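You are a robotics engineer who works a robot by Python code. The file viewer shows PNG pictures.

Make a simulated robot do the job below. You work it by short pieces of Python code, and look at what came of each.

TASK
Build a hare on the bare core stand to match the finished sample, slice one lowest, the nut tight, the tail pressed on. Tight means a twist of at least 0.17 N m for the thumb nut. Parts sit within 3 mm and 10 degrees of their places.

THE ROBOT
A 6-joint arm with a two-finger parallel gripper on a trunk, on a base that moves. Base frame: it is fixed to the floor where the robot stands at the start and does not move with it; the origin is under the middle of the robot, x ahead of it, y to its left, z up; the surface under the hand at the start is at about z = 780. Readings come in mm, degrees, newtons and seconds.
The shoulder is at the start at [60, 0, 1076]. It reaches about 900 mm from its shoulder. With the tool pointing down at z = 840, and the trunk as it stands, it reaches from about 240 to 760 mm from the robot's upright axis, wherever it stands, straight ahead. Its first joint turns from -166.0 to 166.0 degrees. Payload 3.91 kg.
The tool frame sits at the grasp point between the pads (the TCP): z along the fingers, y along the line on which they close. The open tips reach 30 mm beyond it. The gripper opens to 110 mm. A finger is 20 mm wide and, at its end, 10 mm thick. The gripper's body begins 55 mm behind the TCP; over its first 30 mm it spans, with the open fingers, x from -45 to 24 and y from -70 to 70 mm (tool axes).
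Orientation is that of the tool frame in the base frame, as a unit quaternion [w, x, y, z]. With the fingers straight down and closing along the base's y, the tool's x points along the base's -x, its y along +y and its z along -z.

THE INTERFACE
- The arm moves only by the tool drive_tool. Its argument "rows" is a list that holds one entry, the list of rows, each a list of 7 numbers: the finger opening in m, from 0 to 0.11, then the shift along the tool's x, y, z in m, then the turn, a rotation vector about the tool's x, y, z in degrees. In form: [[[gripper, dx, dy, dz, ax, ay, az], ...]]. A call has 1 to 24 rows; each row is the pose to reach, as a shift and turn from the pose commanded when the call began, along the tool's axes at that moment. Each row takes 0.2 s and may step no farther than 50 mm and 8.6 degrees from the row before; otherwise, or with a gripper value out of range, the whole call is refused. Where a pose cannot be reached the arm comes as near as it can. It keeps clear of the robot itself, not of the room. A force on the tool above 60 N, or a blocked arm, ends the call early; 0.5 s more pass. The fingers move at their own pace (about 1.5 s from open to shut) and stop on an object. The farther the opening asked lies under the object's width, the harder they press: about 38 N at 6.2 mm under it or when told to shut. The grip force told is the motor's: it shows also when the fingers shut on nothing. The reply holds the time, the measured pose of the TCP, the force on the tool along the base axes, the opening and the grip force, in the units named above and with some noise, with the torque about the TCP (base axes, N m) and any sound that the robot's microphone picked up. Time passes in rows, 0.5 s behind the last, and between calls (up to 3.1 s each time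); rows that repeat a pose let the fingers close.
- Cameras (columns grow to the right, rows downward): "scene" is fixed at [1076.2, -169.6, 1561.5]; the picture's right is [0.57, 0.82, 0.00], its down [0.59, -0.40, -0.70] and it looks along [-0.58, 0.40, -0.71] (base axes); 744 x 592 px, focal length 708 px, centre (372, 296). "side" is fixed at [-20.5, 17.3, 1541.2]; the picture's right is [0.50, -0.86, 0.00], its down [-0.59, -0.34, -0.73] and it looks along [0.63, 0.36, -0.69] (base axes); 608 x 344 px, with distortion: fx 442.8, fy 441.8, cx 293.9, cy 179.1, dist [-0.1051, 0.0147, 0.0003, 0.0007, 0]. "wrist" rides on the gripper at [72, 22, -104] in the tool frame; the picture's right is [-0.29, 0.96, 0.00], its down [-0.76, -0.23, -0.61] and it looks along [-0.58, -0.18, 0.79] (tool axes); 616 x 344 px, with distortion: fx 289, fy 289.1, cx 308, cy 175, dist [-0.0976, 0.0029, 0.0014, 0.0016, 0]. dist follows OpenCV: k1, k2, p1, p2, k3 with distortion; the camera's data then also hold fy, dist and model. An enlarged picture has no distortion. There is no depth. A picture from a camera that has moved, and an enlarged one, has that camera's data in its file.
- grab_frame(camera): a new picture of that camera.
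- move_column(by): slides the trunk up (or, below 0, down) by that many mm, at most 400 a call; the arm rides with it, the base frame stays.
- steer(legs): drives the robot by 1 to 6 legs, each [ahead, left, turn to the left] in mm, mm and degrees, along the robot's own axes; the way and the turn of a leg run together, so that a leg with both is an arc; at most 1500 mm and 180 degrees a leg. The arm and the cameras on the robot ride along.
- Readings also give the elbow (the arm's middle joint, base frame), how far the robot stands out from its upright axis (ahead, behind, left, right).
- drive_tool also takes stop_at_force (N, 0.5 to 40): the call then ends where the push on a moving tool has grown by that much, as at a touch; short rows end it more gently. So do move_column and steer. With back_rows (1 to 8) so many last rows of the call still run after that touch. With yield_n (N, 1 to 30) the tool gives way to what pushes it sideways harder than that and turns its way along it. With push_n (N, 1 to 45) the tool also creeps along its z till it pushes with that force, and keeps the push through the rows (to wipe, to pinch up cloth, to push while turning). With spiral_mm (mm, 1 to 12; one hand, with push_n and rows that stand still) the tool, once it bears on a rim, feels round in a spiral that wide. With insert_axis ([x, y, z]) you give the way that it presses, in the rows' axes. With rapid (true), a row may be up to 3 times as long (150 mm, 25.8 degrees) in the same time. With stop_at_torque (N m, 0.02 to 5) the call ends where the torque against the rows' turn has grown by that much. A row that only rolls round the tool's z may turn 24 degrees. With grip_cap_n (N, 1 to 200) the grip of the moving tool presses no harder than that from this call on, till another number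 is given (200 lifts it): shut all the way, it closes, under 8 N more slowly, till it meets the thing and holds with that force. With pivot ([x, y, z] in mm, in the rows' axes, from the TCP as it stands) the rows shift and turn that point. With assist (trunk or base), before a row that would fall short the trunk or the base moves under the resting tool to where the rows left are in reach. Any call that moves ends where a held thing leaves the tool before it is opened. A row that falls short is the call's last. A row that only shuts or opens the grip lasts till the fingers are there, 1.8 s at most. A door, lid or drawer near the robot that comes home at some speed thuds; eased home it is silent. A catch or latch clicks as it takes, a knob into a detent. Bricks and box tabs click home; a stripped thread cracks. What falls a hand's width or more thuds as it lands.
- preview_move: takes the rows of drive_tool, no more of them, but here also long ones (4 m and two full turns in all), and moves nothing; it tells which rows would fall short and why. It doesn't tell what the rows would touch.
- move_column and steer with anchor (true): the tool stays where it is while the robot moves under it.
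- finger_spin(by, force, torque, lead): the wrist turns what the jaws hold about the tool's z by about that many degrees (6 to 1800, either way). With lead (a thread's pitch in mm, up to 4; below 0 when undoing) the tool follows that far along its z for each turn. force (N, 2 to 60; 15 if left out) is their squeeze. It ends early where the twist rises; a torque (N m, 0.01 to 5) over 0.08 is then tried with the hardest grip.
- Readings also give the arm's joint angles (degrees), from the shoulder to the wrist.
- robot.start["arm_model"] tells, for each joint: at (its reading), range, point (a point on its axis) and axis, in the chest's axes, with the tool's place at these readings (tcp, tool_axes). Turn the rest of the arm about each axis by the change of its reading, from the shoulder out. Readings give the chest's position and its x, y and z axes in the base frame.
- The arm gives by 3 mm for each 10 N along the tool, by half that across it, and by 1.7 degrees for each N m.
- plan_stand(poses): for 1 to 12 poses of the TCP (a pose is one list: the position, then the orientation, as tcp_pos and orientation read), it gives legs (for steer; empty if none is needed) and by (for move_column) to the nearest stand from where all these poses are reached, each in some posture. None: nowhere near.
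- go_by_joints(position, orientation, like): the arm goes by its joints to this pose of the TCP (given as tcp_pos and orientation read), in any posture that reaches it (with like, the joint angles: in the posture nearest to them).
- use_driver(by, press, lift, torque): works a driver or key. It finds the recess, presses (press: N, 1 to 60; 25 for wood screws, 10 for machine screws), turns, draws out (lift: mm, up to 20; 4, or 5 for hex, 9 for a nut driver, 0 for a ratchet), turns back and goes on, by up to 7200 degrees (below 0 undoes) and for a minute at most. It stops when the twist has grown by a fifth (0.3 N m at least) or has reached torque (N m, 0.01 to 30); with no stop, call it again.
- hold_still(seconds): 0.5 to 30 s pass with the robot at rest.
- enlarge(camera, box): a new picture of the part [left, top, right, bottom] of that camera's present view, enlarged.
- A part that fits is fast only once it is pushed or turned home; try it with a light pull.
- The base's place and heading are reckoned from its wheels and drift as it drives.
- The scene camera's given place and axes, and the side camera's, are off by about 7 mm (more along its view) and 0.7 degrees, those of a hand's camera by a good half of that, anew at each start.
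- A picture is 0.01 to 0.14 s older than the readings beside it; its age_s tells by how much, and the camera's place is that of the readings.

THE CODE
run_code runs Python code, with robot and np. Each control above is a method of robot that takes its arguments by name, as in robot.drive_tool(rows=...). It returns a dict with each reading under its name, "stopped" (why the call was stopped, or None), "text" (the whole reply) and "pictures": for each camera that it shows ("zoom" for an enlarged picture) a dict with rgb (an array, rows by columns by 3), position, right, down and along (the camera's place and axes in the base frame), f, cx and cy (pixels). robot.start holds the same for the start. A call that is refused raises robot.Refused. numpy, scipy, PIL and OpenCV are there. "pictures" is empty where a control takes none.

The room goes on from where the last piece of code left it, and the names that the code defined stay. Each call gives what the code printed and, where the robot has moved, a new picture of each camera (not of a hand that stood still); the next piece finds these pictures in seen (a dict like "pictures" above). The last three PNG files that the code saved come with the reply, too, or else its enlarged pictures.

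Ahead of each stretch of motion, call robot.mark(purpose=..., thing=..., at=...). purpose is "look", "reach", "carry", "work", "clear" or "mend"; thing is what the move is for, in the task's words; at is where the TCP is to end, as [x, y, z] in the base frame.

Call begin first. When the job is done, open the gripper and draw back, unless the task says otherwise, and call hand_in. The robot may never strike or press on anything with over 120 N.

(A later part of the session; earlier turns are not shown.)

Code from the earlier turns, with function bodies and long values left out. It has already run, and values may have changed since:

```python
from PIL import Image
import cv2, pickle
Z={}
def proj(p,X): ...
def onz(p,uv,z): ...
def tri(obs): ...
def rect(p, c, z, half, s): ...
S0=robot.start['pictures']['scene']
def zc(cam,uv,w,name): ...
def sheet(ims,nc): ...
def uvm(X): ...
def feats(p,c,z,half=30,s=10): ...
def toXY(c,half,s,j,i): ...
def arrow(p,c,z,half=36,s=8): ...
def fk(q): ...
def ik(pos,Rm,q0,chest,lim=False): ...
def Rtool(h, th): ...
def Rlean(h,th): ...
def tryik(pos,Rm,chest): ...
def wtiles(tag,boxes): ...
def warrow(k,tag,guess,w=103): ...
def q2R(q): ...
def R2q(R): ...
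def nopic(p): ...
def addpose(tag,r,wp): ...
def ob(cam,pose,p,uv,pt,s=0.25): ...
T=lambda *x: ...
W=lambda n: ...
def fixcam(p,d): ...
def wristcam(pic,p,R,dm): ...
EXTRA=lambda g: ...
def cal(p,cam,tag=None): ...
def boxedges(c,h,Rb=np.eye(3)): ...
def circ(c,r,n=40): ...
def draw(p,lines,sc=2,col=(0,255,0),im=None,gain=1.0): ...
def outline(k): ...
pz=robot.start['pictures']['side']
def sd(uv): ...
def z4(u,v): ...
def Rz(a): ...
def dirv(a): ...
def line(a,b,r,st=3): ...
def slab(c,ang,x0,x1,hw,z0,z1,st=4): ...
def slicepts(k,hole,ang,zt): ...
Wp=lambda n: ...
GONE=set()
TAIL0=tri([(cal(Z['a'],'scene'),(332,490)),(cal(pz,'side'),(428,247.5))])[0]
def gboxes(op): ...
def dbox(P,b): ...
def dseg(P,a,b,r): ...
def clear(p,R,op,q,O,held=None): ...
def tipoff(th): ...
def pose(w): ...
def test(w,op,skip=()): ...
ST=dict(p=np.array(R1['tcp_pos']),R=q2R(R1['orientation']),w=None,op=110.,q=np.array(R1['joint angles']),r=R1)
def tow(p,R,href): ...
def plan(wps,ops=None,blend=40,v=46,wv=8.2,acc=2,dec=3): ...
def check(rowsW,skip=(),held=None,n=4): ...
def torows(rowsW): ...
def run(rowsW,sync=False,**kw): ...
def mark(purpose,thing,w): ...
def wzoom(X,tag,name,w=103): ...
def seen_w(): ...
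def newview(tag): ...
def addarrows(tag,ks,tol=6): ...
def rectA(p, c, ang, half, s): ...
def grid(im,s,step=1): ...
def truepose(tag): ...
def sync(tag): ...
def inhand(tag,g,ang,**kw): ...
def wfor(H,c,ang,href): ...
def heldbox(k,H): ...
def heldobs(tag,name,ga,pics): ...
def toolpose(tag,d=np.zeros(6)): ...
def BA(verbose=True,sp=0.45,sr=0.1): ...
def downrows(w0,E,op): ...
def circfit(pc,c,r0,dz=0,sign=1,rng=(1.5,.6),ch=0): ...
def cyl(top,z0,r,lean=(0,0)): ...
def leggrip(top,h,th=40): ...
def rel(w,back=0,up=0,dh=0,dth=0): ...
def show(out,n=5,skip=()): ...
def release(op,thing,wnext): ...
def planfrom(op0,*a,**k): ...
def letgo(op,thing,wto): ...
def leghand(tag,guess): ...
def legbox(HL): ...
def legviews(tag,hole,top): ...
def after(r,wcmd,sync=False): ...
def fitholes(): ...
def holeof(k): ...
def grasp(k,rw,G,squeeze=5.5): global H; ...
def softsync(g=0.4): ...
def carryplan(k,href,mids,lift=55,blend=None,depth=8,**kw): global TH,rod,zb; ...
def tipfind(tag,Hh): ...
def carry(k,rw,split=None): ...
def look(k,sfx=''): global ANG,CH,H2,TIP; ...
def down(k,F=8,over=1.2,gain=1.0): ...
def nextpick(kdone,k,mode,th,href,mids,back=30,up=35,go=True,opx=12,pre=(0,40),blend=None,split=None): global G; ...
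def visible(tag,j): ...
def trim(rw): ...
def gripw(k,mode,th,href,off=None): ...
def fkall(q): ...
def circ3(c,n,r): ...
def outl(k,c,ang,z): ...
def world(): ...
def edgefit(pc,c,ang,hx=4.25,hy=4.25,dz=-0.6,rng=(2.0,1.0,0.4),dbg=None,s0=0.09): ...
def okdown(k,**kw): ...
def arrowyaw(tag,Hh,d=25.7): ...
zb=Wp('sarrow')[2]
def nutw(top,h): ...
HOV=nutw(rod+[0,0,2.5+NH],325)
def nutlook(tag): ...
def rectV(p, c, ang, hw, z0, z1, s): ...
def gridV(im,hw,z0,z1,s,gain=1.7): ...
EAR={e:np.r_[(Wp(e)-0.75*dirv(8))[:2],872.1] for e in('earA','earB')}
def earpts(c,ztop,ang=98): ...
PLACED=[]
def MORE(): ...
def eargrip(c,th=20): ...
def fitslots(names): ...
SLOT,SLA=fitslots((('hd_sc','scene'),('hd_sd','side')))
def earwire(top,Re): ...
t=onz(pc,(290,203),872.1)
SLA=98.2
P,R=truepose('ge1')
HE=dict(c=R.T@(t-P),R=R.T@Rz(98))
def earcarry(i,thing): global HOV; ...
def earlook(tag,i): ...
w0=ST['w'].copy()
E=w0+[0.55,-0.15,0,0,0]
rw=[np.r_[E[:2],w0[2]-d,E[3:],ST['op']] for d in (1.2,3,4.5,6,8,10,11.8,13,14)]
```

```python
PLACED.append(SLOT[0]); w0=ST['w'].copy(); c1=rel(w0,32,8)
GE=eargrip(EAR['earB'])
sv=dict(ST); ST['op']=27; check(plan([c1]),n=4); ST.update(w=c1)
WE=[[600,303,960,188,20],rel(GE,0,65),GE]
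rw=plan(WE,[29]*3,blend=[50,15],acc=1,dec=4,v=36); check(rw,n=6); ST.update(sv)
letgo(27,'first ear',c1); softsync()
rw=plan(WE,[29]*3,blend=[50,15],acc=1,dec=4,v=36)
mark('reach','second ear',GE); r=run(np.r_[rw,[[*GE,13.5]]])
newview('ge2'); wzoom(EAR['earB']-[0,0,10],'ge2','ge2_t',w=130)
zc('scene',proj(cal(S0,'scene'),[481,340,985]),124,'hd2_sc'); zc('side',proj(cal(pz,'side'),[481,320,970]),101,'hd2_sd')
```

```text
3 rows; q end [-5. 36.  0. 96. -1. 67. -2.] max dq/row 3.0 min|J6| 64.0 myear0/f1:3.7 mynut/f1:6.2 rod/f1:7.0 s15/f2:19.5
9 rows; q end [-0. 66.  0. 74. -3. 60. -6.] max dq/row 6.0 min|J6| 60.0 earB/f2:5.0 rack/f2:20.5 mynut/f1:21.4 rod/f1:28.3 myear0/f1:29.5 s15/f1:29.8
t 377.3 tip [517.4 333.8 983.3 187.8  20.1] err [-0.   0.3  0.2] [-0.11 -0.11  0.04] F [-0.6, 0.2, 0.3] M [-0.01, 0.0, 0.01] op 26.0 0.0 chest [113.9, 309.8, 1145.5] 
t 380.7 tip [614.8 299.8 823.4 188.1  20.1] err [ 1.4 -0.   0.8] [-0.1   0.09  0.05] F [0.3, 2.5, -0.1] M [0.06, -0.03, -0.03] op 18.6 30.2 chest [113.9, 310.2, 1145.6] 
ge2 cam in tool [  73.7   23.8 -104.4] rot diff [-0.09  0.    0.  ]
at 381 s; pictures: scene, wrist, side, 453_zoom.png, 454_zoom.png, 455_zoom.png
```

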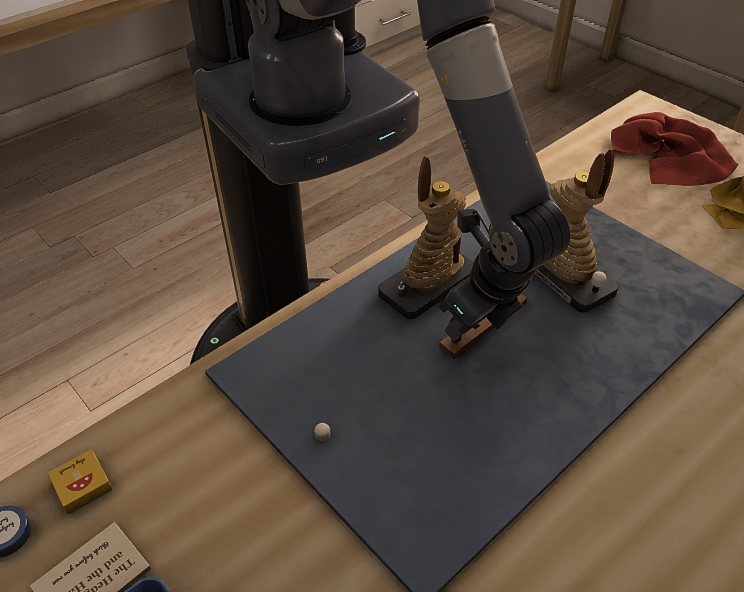

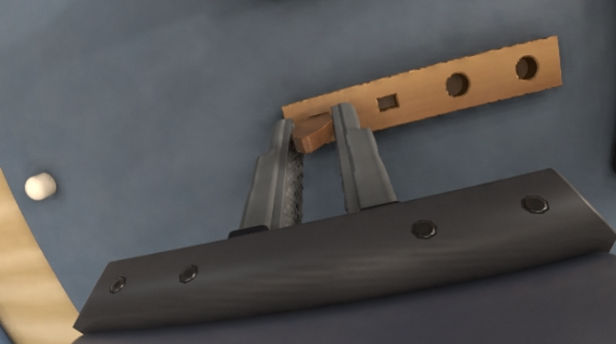

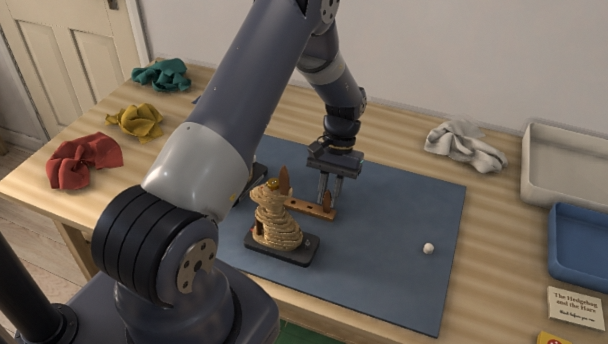

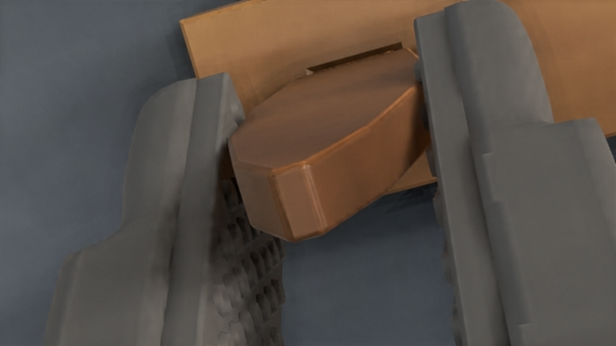

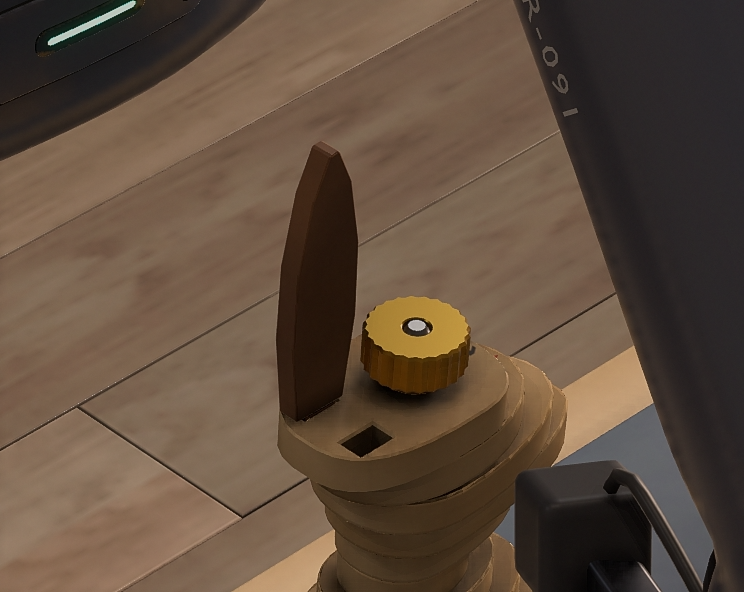

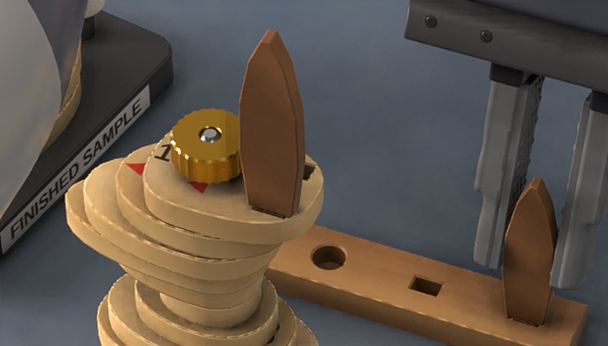

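```python
pc=cal(Z['ge2_t'],'wrist','ge2'); t=onz(pc,(299,201),872.1); print(t, EAR['earB'])
Image.fromarray(draw(pc,earwire(t,Rz(98)),sc=2,gain=1.5)).save('o1.png')
b=zc('side',proj(cal(pz,'side'),t+[0,0,-35]),90,'ge2_sd'); Image.fromarray(draw(cal(b,'side'),earwire(t,Rz(98)),sc=2,gain=1.3)).save('o2.png')
a=zc('scene',proj(cal(S0,'scene'),t+[0,0,-35]),124,'ge2_sc'); Image.fromarray(draw(cal(a,'scene'),earwire(t,Rz(98)),sc=2,gain=1.6)).save('o3.png')
GONE.add('earB'); P,R=truepose('ge2'); print('old HE',HE['c']); HE=dict(c=R.T@(t-P),R=R.T@Rz(98)); print('new HE',HE['c']); softsync(); rw=earcarry(1,'second ear'); print(HOV)
```

```text
[604.2405628  298.79874878 872.1       ] [604.14413975 298.56133462 872.1       ]
old HE [ 16.67238397   0.10316649 -14.03368766]
new HE [ 16.60918045   0.06346461 -12.24264094]
12 rows; q end [-5. 34.  0. 99. -1. 67. -3.] max dq/row 7.0 min|J6| 61.0 s15/held:1.6 mynut/held:4.4 myear0/f1:6.7 rod/held:10.9 s14/held:11.6 s13/held:21.6
[503.76691222 332.30327578 989.96095426 188.23738392  20.10346185]
at 381 s; pictures: o1.png, o2.png, o3.png
```

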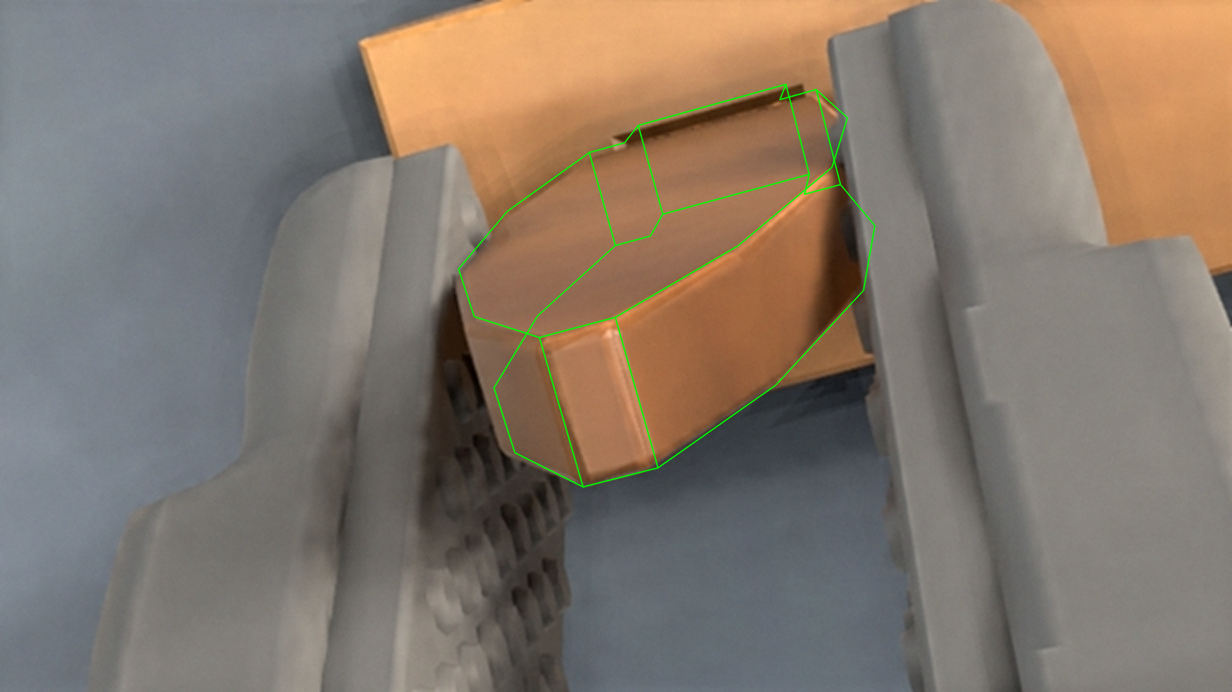

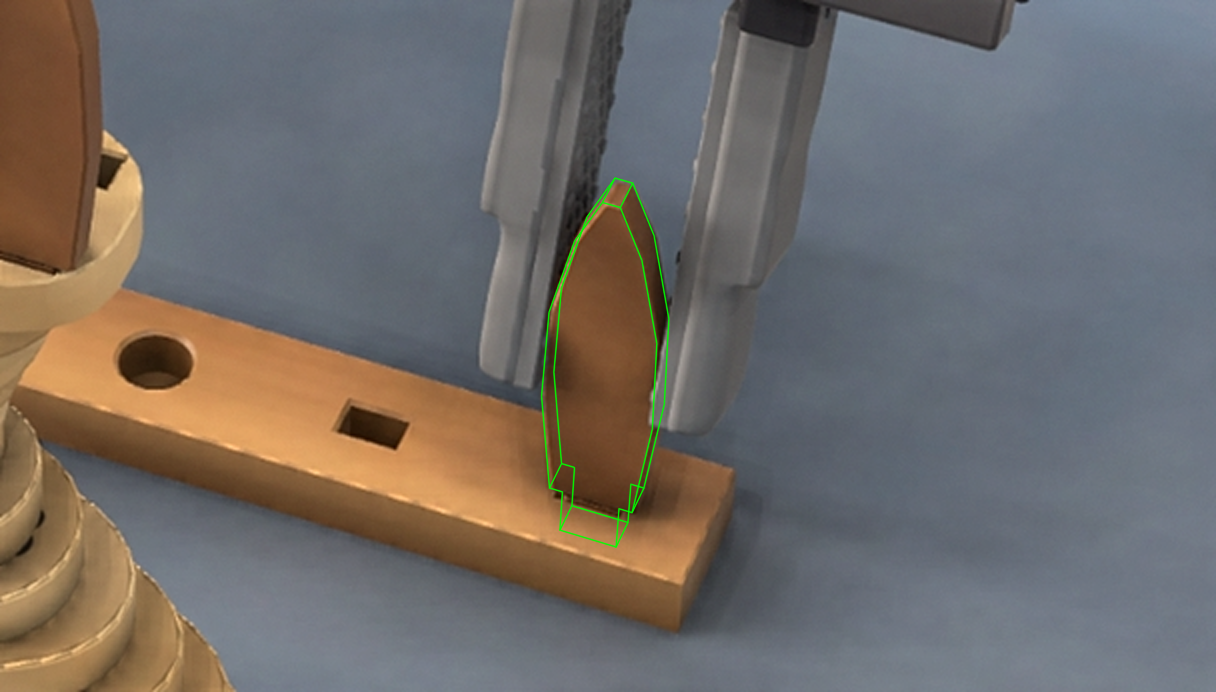

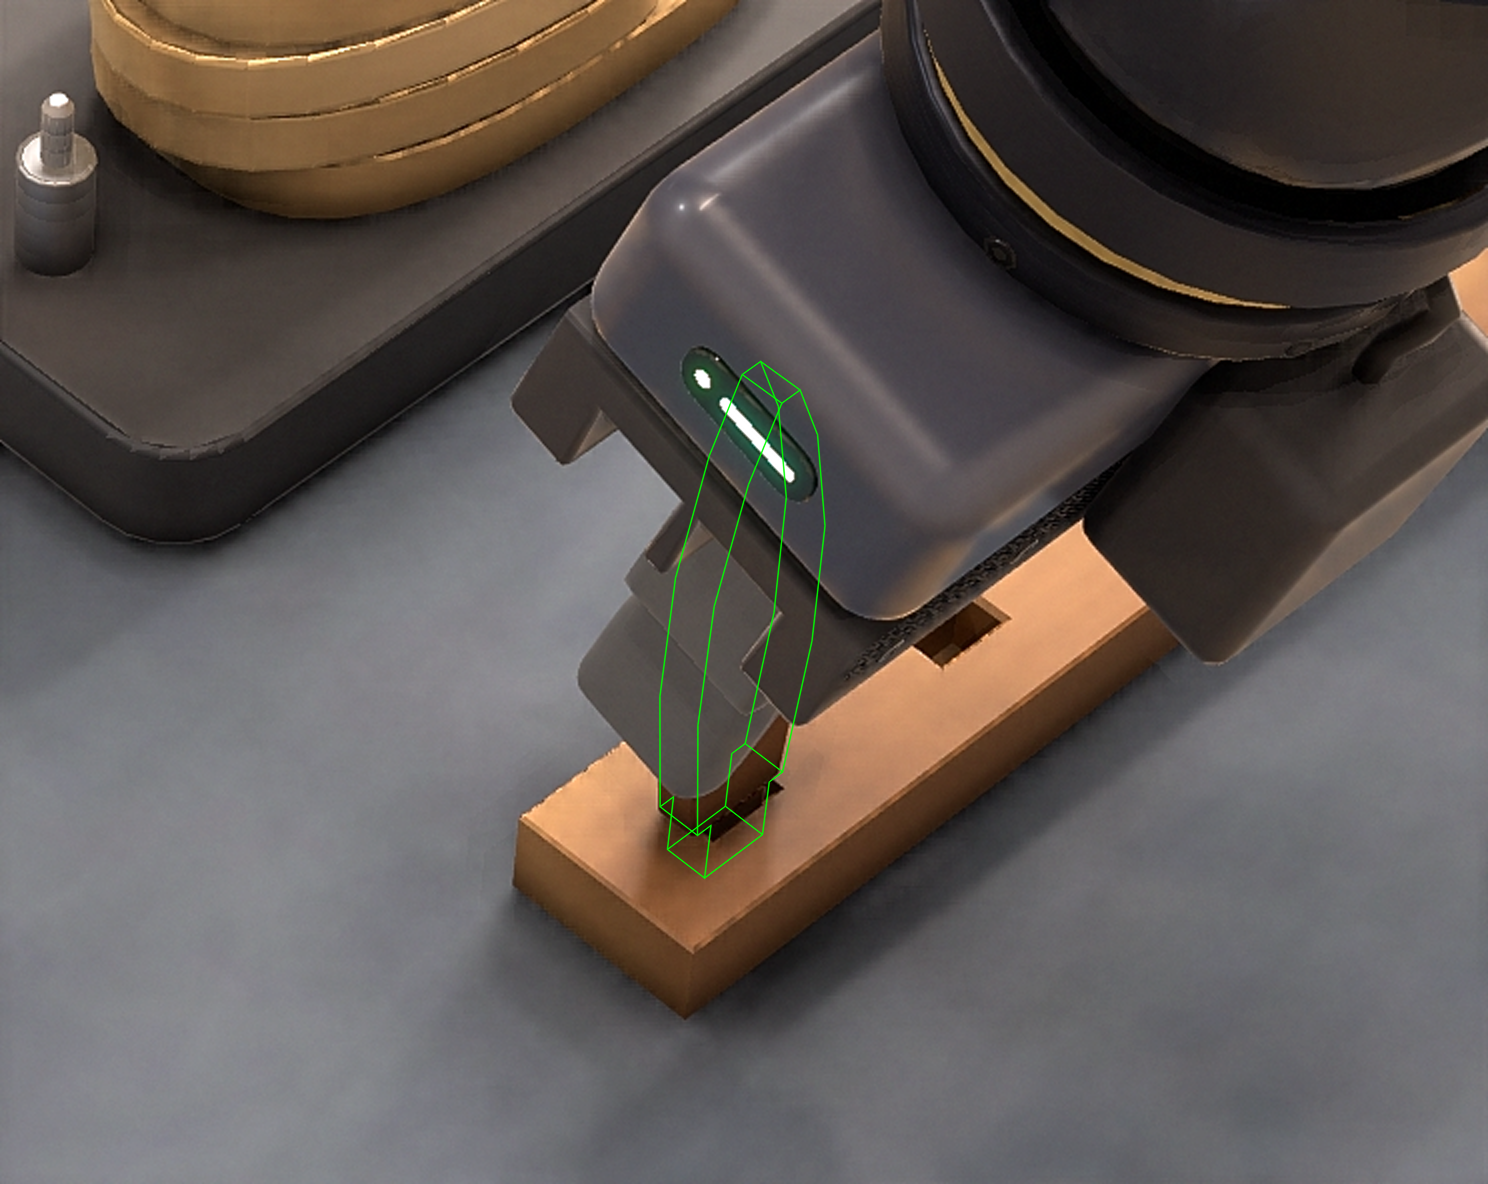

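```python
print(test(HOV-[0,0,13,0,0],18.6)); print(test(HOV-[0,0,13,0,0],27))
Z['ge2_tail']=wzoom(np.r_[TAIL0[:2],800],'ge2','ge2_tail',60) if False else None
print(TAIL0, Wp('pin'))
```

```text
[504. 332. 977. 188.  20.] [-5. 36.  0. 99. -1. 65. -3.] myear0/f1:7.7 mynut/f1:9.3 rod/f1:12.8 s15/f1:19.8 s14/f1:29.8
None
[504. 332. 977. 188.  20.] [-5. 36.  0. 99. -1. 65. -3.] myear0/f1:8.7 mynut/f1:8.9 rod/f1:11.9 s15/f1:19.8 s14/f1:29.8
None
[625.06760647  66.82553689 798.56958186] [490.59306762 283.93112361 832.53139026]
at 381 s; pictures: none, as the robot has not moved
```

```python
Z['ge2_tail']=wzoom(TAIL0,'ge2','ge2_tail',80); Z['ge2_pin']=wzoom(Wp('pin'),'ge2','ge2_pin',80)
Z['tail_sc']=zc('scene',proj(cal(S0,'scene'),TAIL0),60,'tail_sc'); Z['tail_sd']=zc('side',proj(cal(pz,'side'),TAIL0),60,'tail_sd')
mark('carry','second ear',HOV-[0,0,13,0,0]); r=run(rw); earlook('he2',1)
```

```text
t 383.6 tip [503.  332.1 991.6 188.1  20. ] err [-0.9 -0.1  1.6] [-0.19 -0.13 -0.16] F [0.0, 0.3, 0.5] M [-0.03, 0.0, 0.01] op 18.6 30.4 chest [113.2, 310.6, 1147.1] 
he2 cam in tool [  73.9   23.2 -104.8] rot diff [ 0.08 -0.03  0.04]
tenon [492.41 330.71 961.43] slot [493.4  330.87 956.48] diff [-0.98 -0.16  4.96]
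at 384 s; pictures: scene, wrist, side, o1.png, o2.png, o3.png
```

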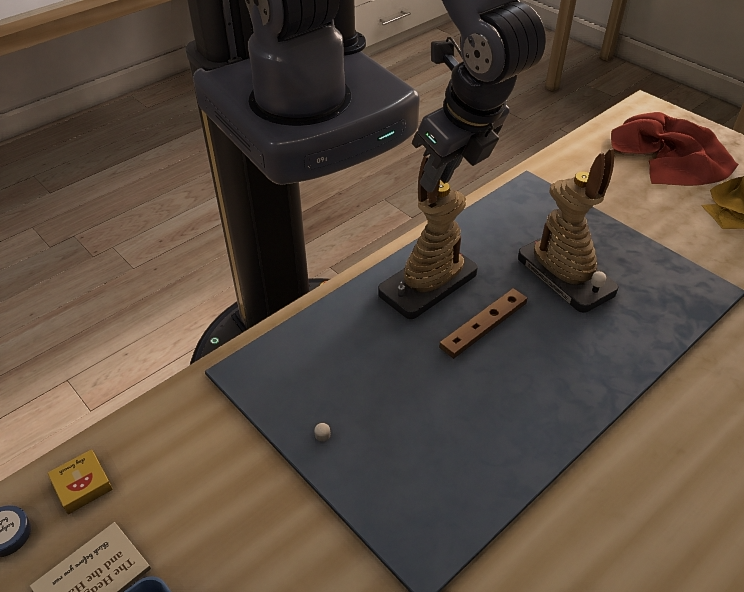

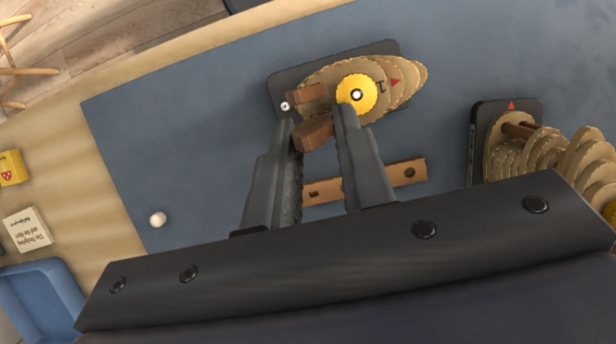

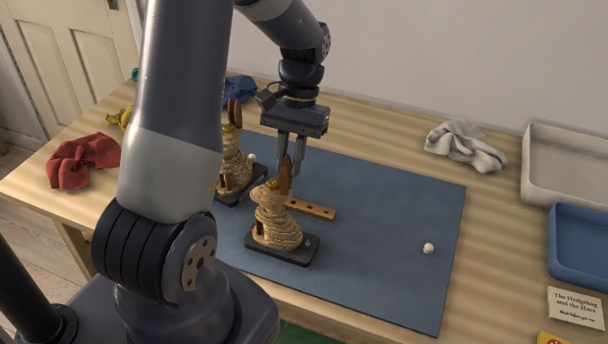

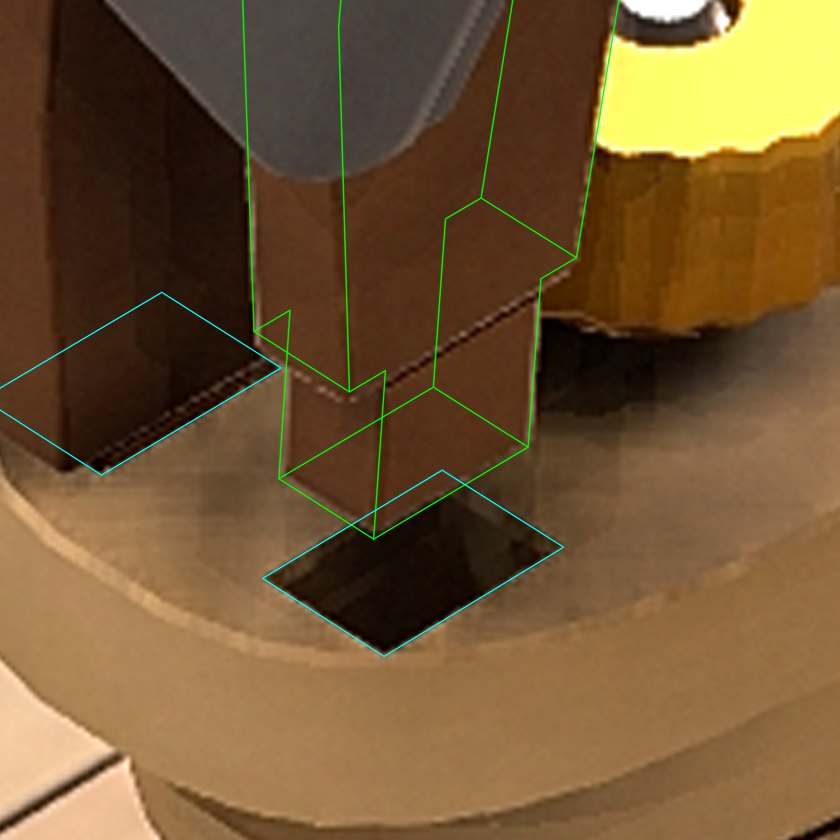

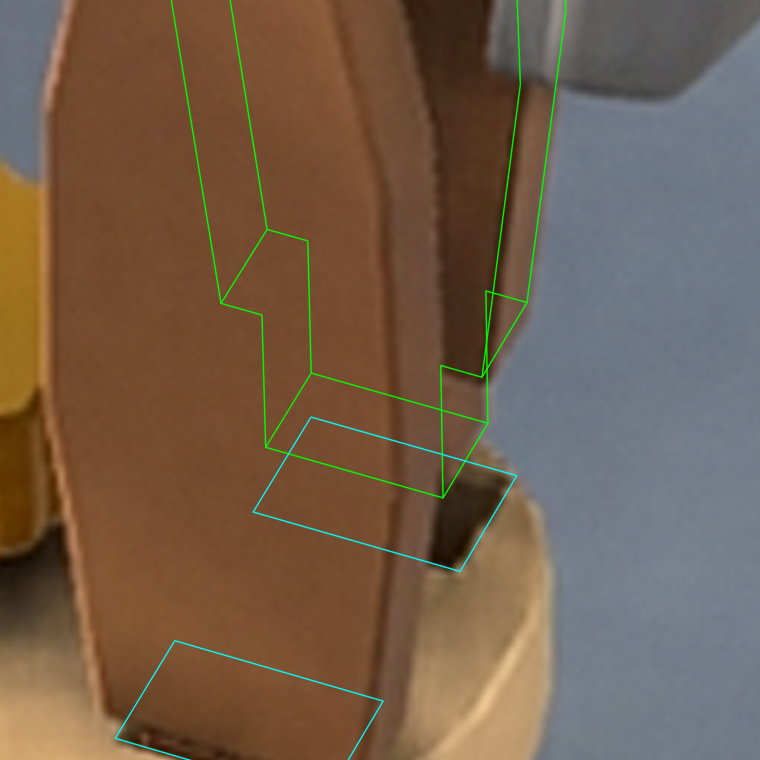

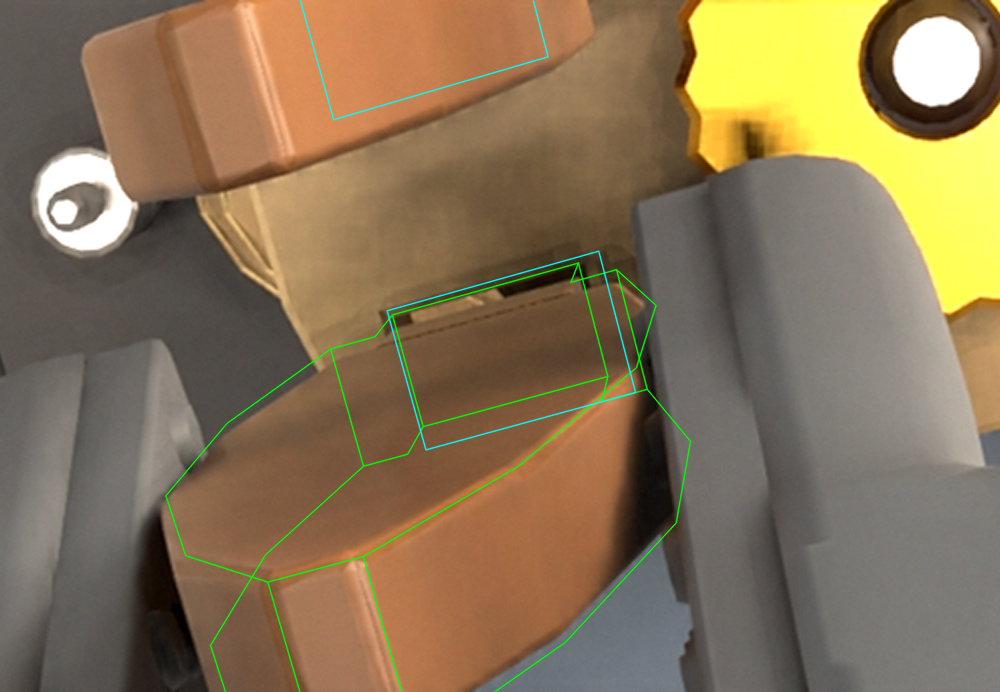

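```python
w0=ST['w'].copy()
rw=np.array([np.r_[w0+[0.7,0.12,-d,0,0],ST['op']] for d in (1.5,3.5,5.5,7.2,9.2,11.3,13.2,14.6,15.6)])
r=run(rw,stop_at_force=7); print(r['stopped']); earlook('se2',1)
```

```text
t 386.2 tip [503.  330.9 978.2 188.1  20. ] err [-1.5 -1.5  3.8] [-0.19 -0.13 -0.16] F [-0.7, 1.2, 1.3] M [0.09, 0.03, 0.01] op 18.6 29.8 chest [113.1, 310.7, 1147.1] stopped in row 9: the force on the tool changed by as much as was aske
stopped in row 9: the force on the tool changed by as much as was asked; the commanded pose now lies on the row's line, as far along as the tool got
se2 cam in tool [  71.5   23.9 -103.3] rot diff [-0.15  0.11 -0.05]
tenon [492.58 329.8  947.56] slot [493.4  330.87 956.48] diff [-0.82 -1.07 -8.91]
at 386 s; pictures: scene, wrist, side, o1.png, o2.png, o3.png
```

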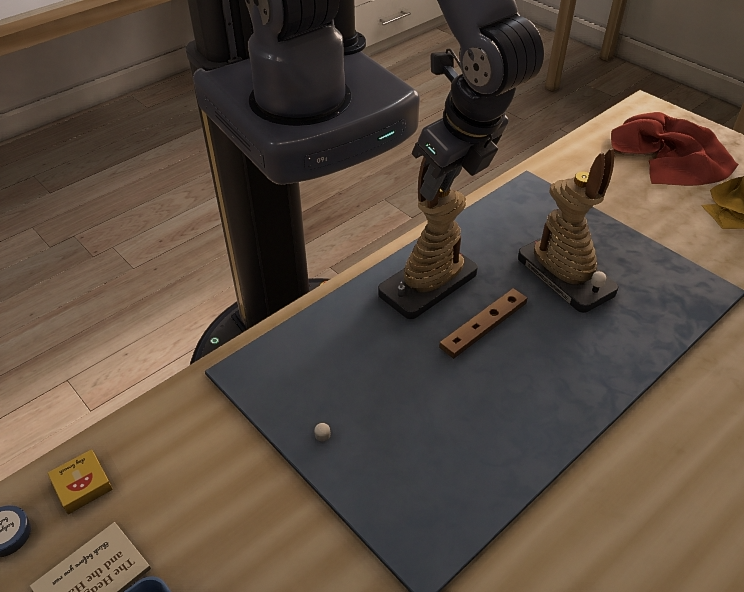

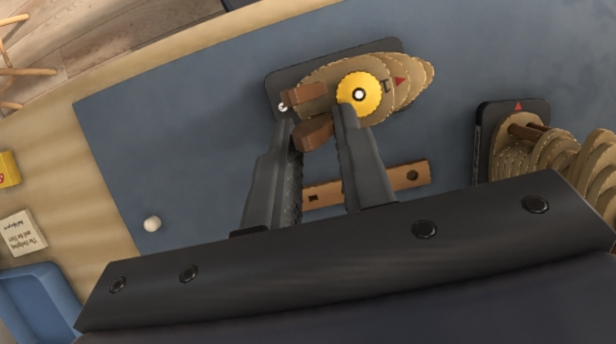

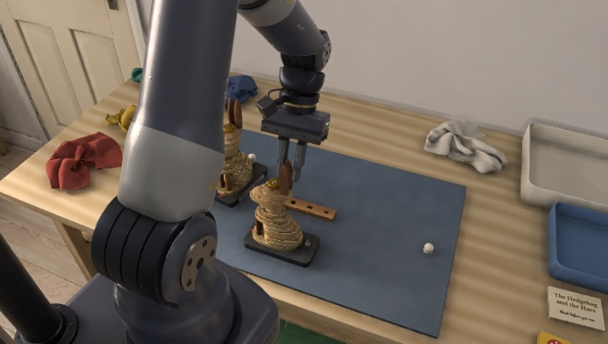

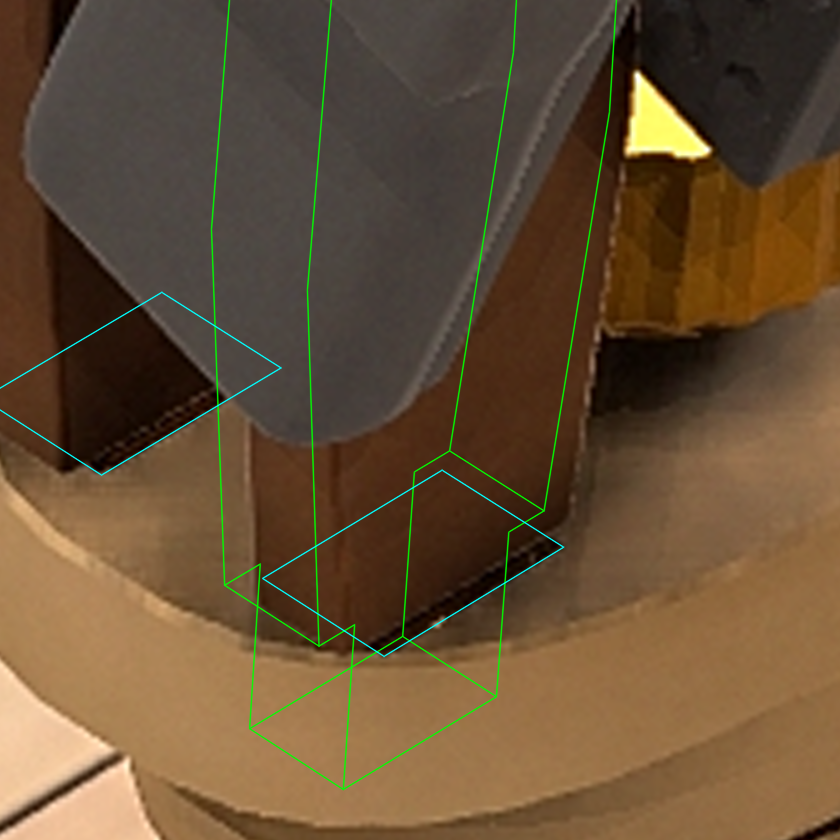

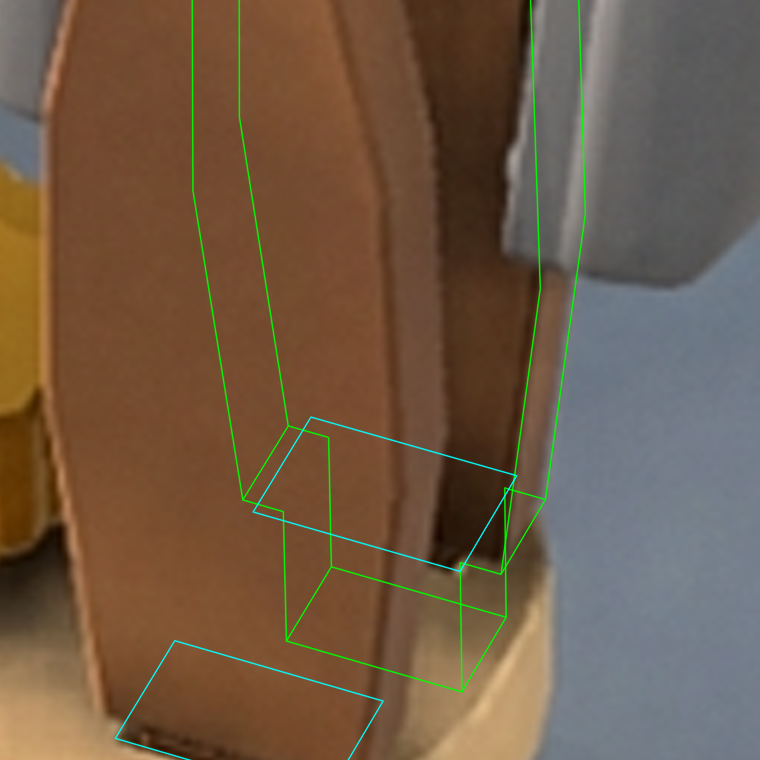

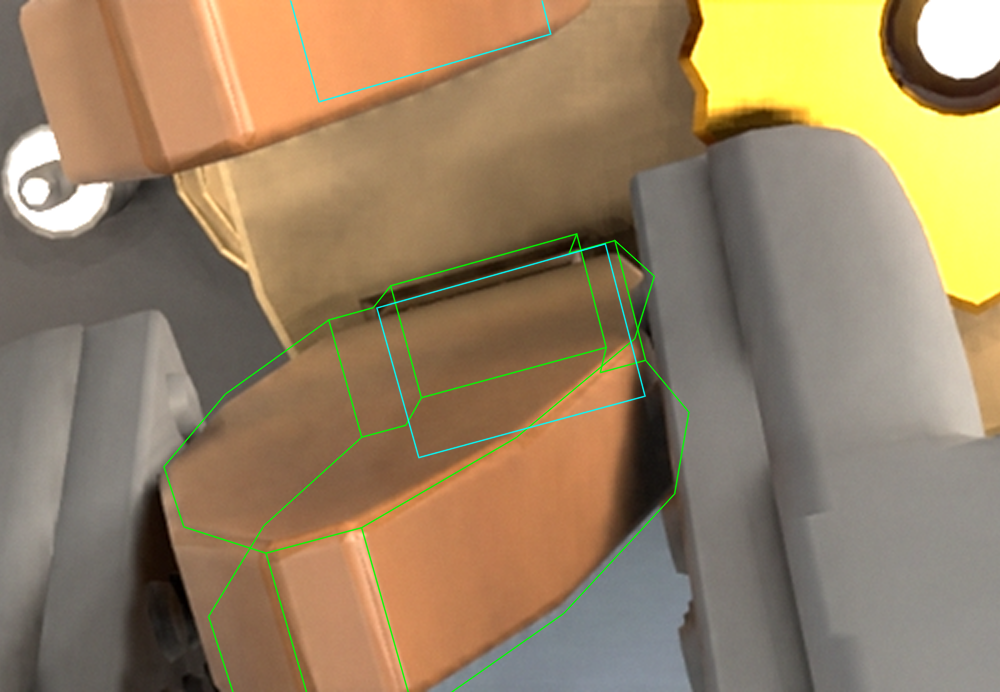

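```python
def big(p,name,sc=1,gain=1.3):
    im=np.clip(p['rgb'].astype(float)*gain,0,255).astype(np.uint8); im=cv2.resize(im,None,fx=sc,fy=sc,interpolation=cv2.INTER_CUBIC); Image.fromarray(im).save(name); print(im.shape)
big(Z['tail_sc'],'o1.png'); big(Z['tail_sd'],'o2.png',gain=1.1); big(Z['ge2_tail'],'o3.png',gain=1.0)
```

```text
(592, 744, 3)
(346, 608, 3)
(346, 616, 3)
at 386 s; pictures: o1.png, o2.png, o3.png
```

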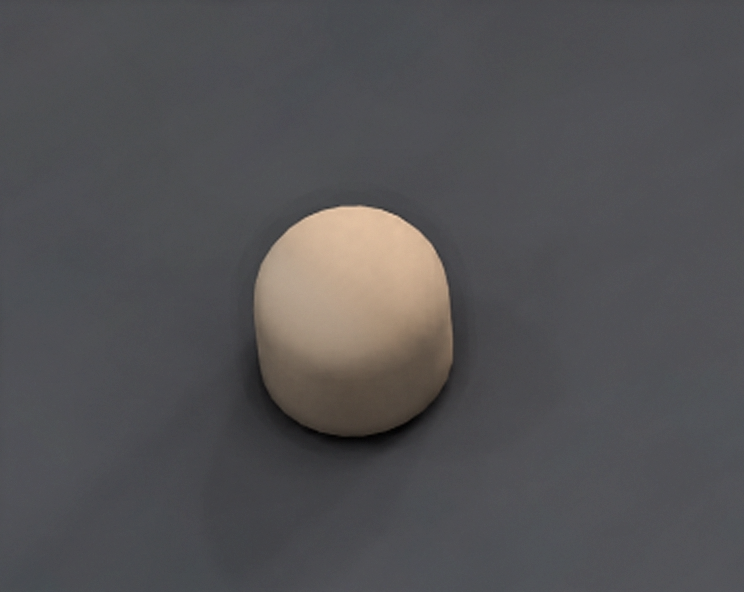

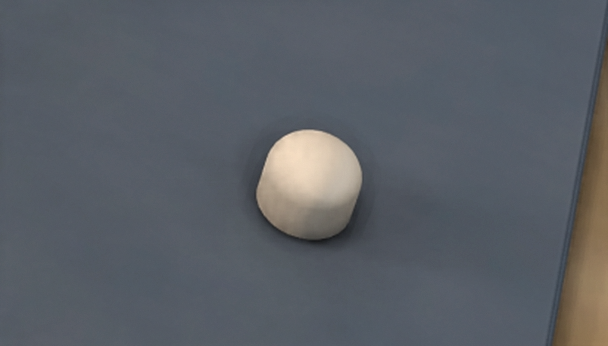

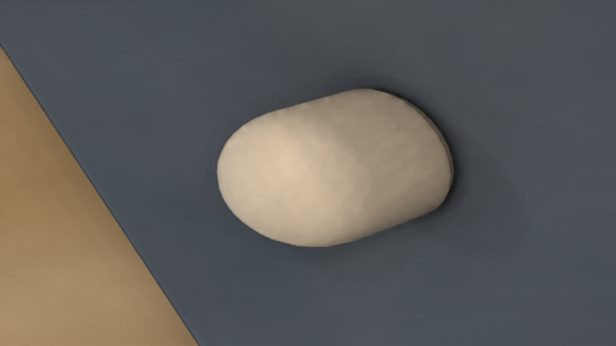

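```python
from scipy.optimize import least_squares
def sil(p,seed,thr=6):
    im=cv2.GaussianBlur(p['rgb'].astype(np.float32),(0,0),1.0); m=((im[...,0]-im[...,2])>thr).astype(np.uint8)
    m=cv2.morphologyEx(m,cv2.MORPH_OPEN,np.ones((5,5),np.uint8)); n,l=cv2.connectedComponents(m); m=(l==l[int(seed[1]),int(seed[0])]).astype(np.uint8)
    c=max(cv2.findContours(m,cv2.RETR_EXTERNAL,cv2.CHAIN_APPROX_NONE)[0],key=len)[:,0].astype(float); return c
DIRS=np.array([[np.cos(a),np.sin(a)] for a in np.linspace(0,2*np.pi,48,endpoint=False)])
def tailpts(b,r,hc,hd):
    P=[circ(b,r,48),circ(b+[0,0,hc],r,48)]
    for a in np.linspace(0,np.pi/2,14)[1:]: P.append(circ(b+[0,0,hc+hd*np.sin(a)],r*np.cos(a),48))
    return np.concatenate(P)
def tailwire(b,r,hc,hd):
    L=[circ(b,r),circ(b+[0,0,hc],r)]
    for t in (0,45,90,135):
        d=dirv(t); L.append(np.array([b+d*r]+[b+d*r*np.cos(a)+[0,0,hc+hd*np.sin(a)] for a in np.linspace(0,np.pi,25)]+[b-d*r]))
    return L
V=[(cal(Z['tail_sc'],'scene'),(352,310)),(cal(Z['tail_sd'],'side'),(310,180)),(cal(Z['ge2_tail'],'wrist','ge2'),(320,170))]
SI=[sil(p,s) for p,s in V]
def res(x):
    o=[]
    for i,((p,_),c) in enumerate(zip(V,SI)):
        b=np.array(x[:3]); uv=proj(p,tailpts(b,*x[3:6])); sc=np.linalg.norm(b-p['position'])/p['f']
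        if i==2: uv=uv+x[6:8]/sc
        if i==1: uv=uv+x[8:10]/sc
        o.append(((uv@DIRS.T).max(0)-(c@DIRS.T).max(0))*sc)
    return np.r_[np.concatenate(o),x[6:10]*1.5]
s=least_squares(res,np.r_[625,67,789.2,10,11,8,0,0,0,0]); print(s.x.round(2),np.abs(s.fun).mean())
TB=s.x[:3].copy(); TD=s.x[3:6].copy()
for i,(p,_) in enumerate(V): Image.fromarray(draw(p,tailwire(TB,*TD),sc=1,gain=1.3)).save(f'o{i+1}.png')
```

```text
[624.89  64.58 789.54   9.86  10.64   7.58   0.6    0.46   0.1   -0.14] 0.13448282274495788
at 386 s; pictures: o1.png, o2.png, o3.png
```

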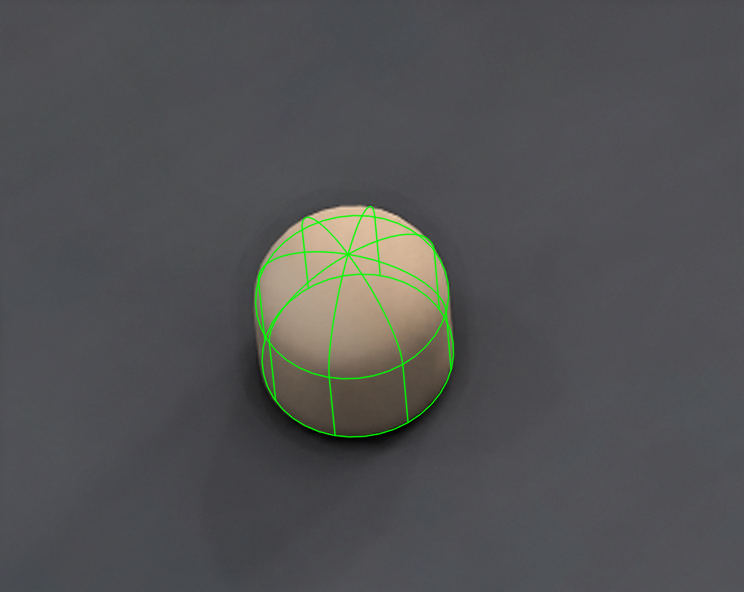

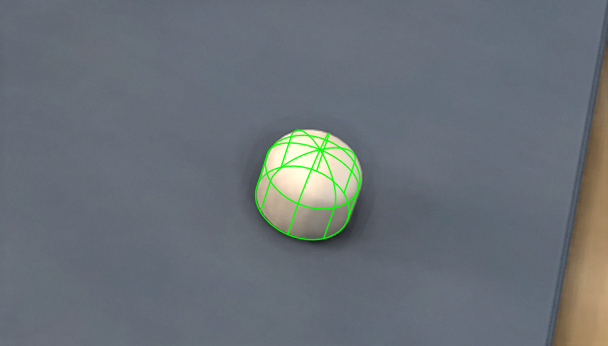

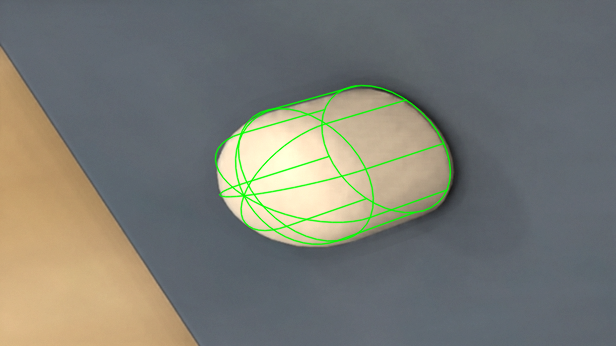

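```python
ST0=np.array([647,527,830.])
Z['st_sc']=zc('scene',proj(cal(S0,'scene'),ST0),60,'st_sc'); Z['st_sd']=zc('side',proj(cal(pz,'side'),ST0),50,'st_sd')
Z['pin_sc']=zc('scene',proj(cal(S0,'scene'),Wp('pin')-[0,0,8]),50,'pin_sc'); Z['pin_sd']=zc('side',proj(cal(pz,'side'),Wp('pin')-[0,0,8]),45,'pin_sd')
Z['pin_w']=wzoom(Wp('pin'),'se2','pin_w',50)
g=lambda p,k:np.clip(p['rgb'].astype(float)*k,0,255).astype(np.uint8)
Image.fromarray(np.hstack([g(Z['st_sc'],1.6),g(Z['pin_sc'],2.0)])).save('o1.png')
a,b=g(Z['st_sd'],1.3),g(Z['pin_sd'],1.5); n=min(a.shape[0],b.shape[0]); Image.fromarray(np.hstack([a[:n],b[:n]])).save('o2.png')
big(Z['ge2_pin'],'o3.png',sc=2,gain=1.2)
```

```text
Traceback (most recent call last):
  File "code131", line 8, in <module>
    big(Z['ge2_pin'],'o3.png',sc=2,gain=1.2)
    ~~~^^^^^^^^^^^^^^^^^^^^^^^^^^^^^^^^^^^^^
  File "code129", line 2, in big
    im=np.clip(p['rgb'].astype(float)*gain,0,255).astype(np.uint8); im=cv2.resize(im,None,fx=sc,fy=sc,interpolation=cv2.INTER_CUBIC); Image.fromarray(im).save(name); print(im.shape)
               ~^^^^^^^
TypeError: 'NoneType' object is not subscriptable
at 386 s; pictures: o1.png, o2.png
```

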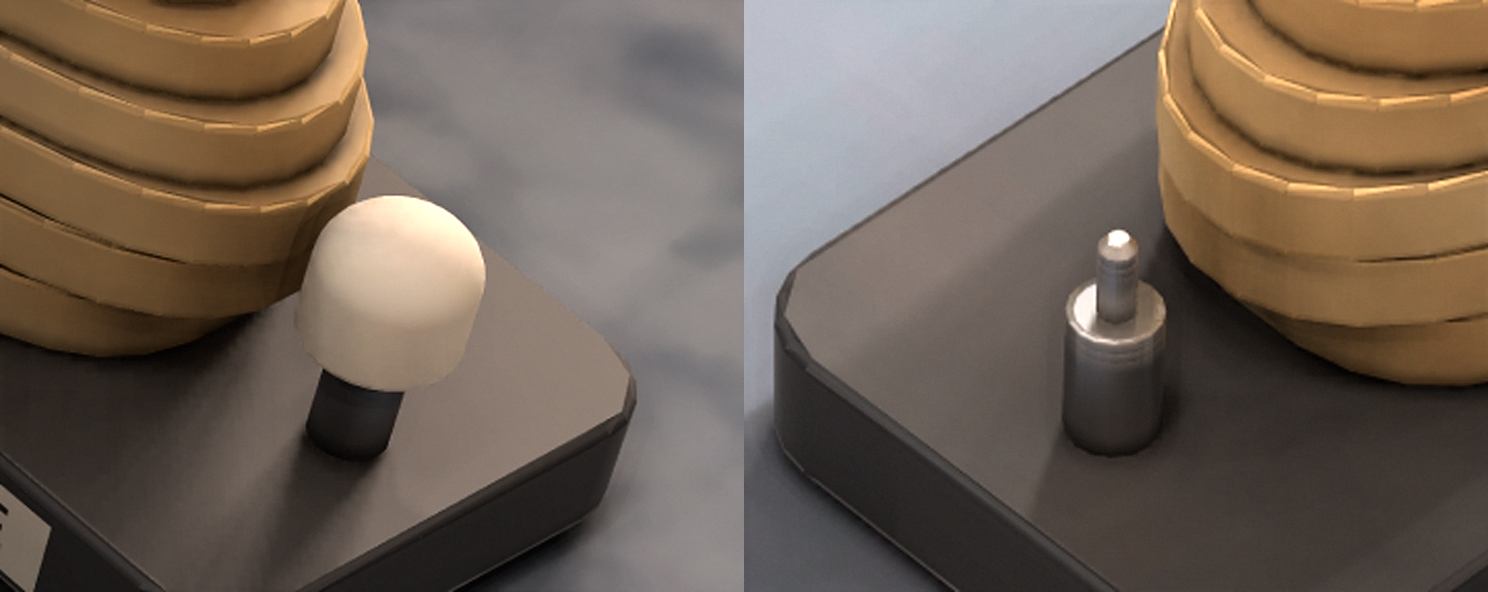

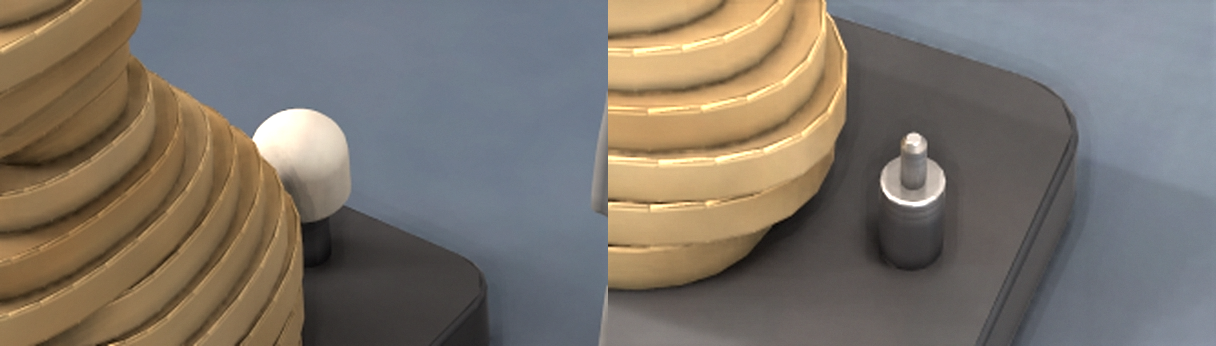

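```python
psc,psd=cal(Z['pin_sc'],'scene'),cal(Z['pin_sd'],'side')
top,e=tri([(psc,(1118.5-744,237.5)),(psd,(914.3-608,138.5))]); print('pin top',top.round(2),e)
sh,e=tri([(psc,(1116-744,311)),(psd,(912.8-608,181))]); print('shoulder',sh.round(2),e)
PIN=top.copy(); zs=sh[2]
def pinwire(c,zs,zt_): return [circ([c[0],c[1],zb],5),circ([c[0],c[1],zs],5),circ([c[0],c[1],zs],2),circ([c[0],c[1],zt_-1.2],2),circ([c[0],c[1],zt_],1)]
ssc,ssd=cal(Z['st_sc'],'scene'),cal(Z['st_sd'],'side')
pb=onz(ssc,(348,431),zb); print('sample post base',pb)
sb=np.r_[pb[:2],zs]
Image.fromarray(np.hstack([draw(ssc,tailwire(sb,*TD)+[circ(pb,5)],sc=1,gain=1.6),draw(psc,pinwire(PIN,zs,PIN[2]),sc=1,gain=2)])).save('o1.png')
a,b=draw(ssd,tailwire(sb,*TD)+[circ(pb,5)],sc=1,gain=1.2),draw(psd,pinwire(PIN,zs,PIN[2]),sc=1,gain=1.4); n=min(a.shape[0],b.shape[0]); Image.fromarray(np.hstack([a[:n],b[:n]])).save('o2.png')
Image.fromarray(draw(cal(Z['pin_w'],'wrist','se2'),pinwire(PIN,zs,PIN[2]),sc=1,gain=1)).save('o3.png')
```

```text
pin top [490.67 283.79 832.71] [0.14547933721222558, 0.14547933721224052]
shoulder [490.66 283.81 822.5 ] [0.13566943521924935, 0.13566943521927224]
sample post base [648.18683971 528.90159952 807.18076766]
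at 386 s; pictures: o1.png, o2.png, o3.png
```

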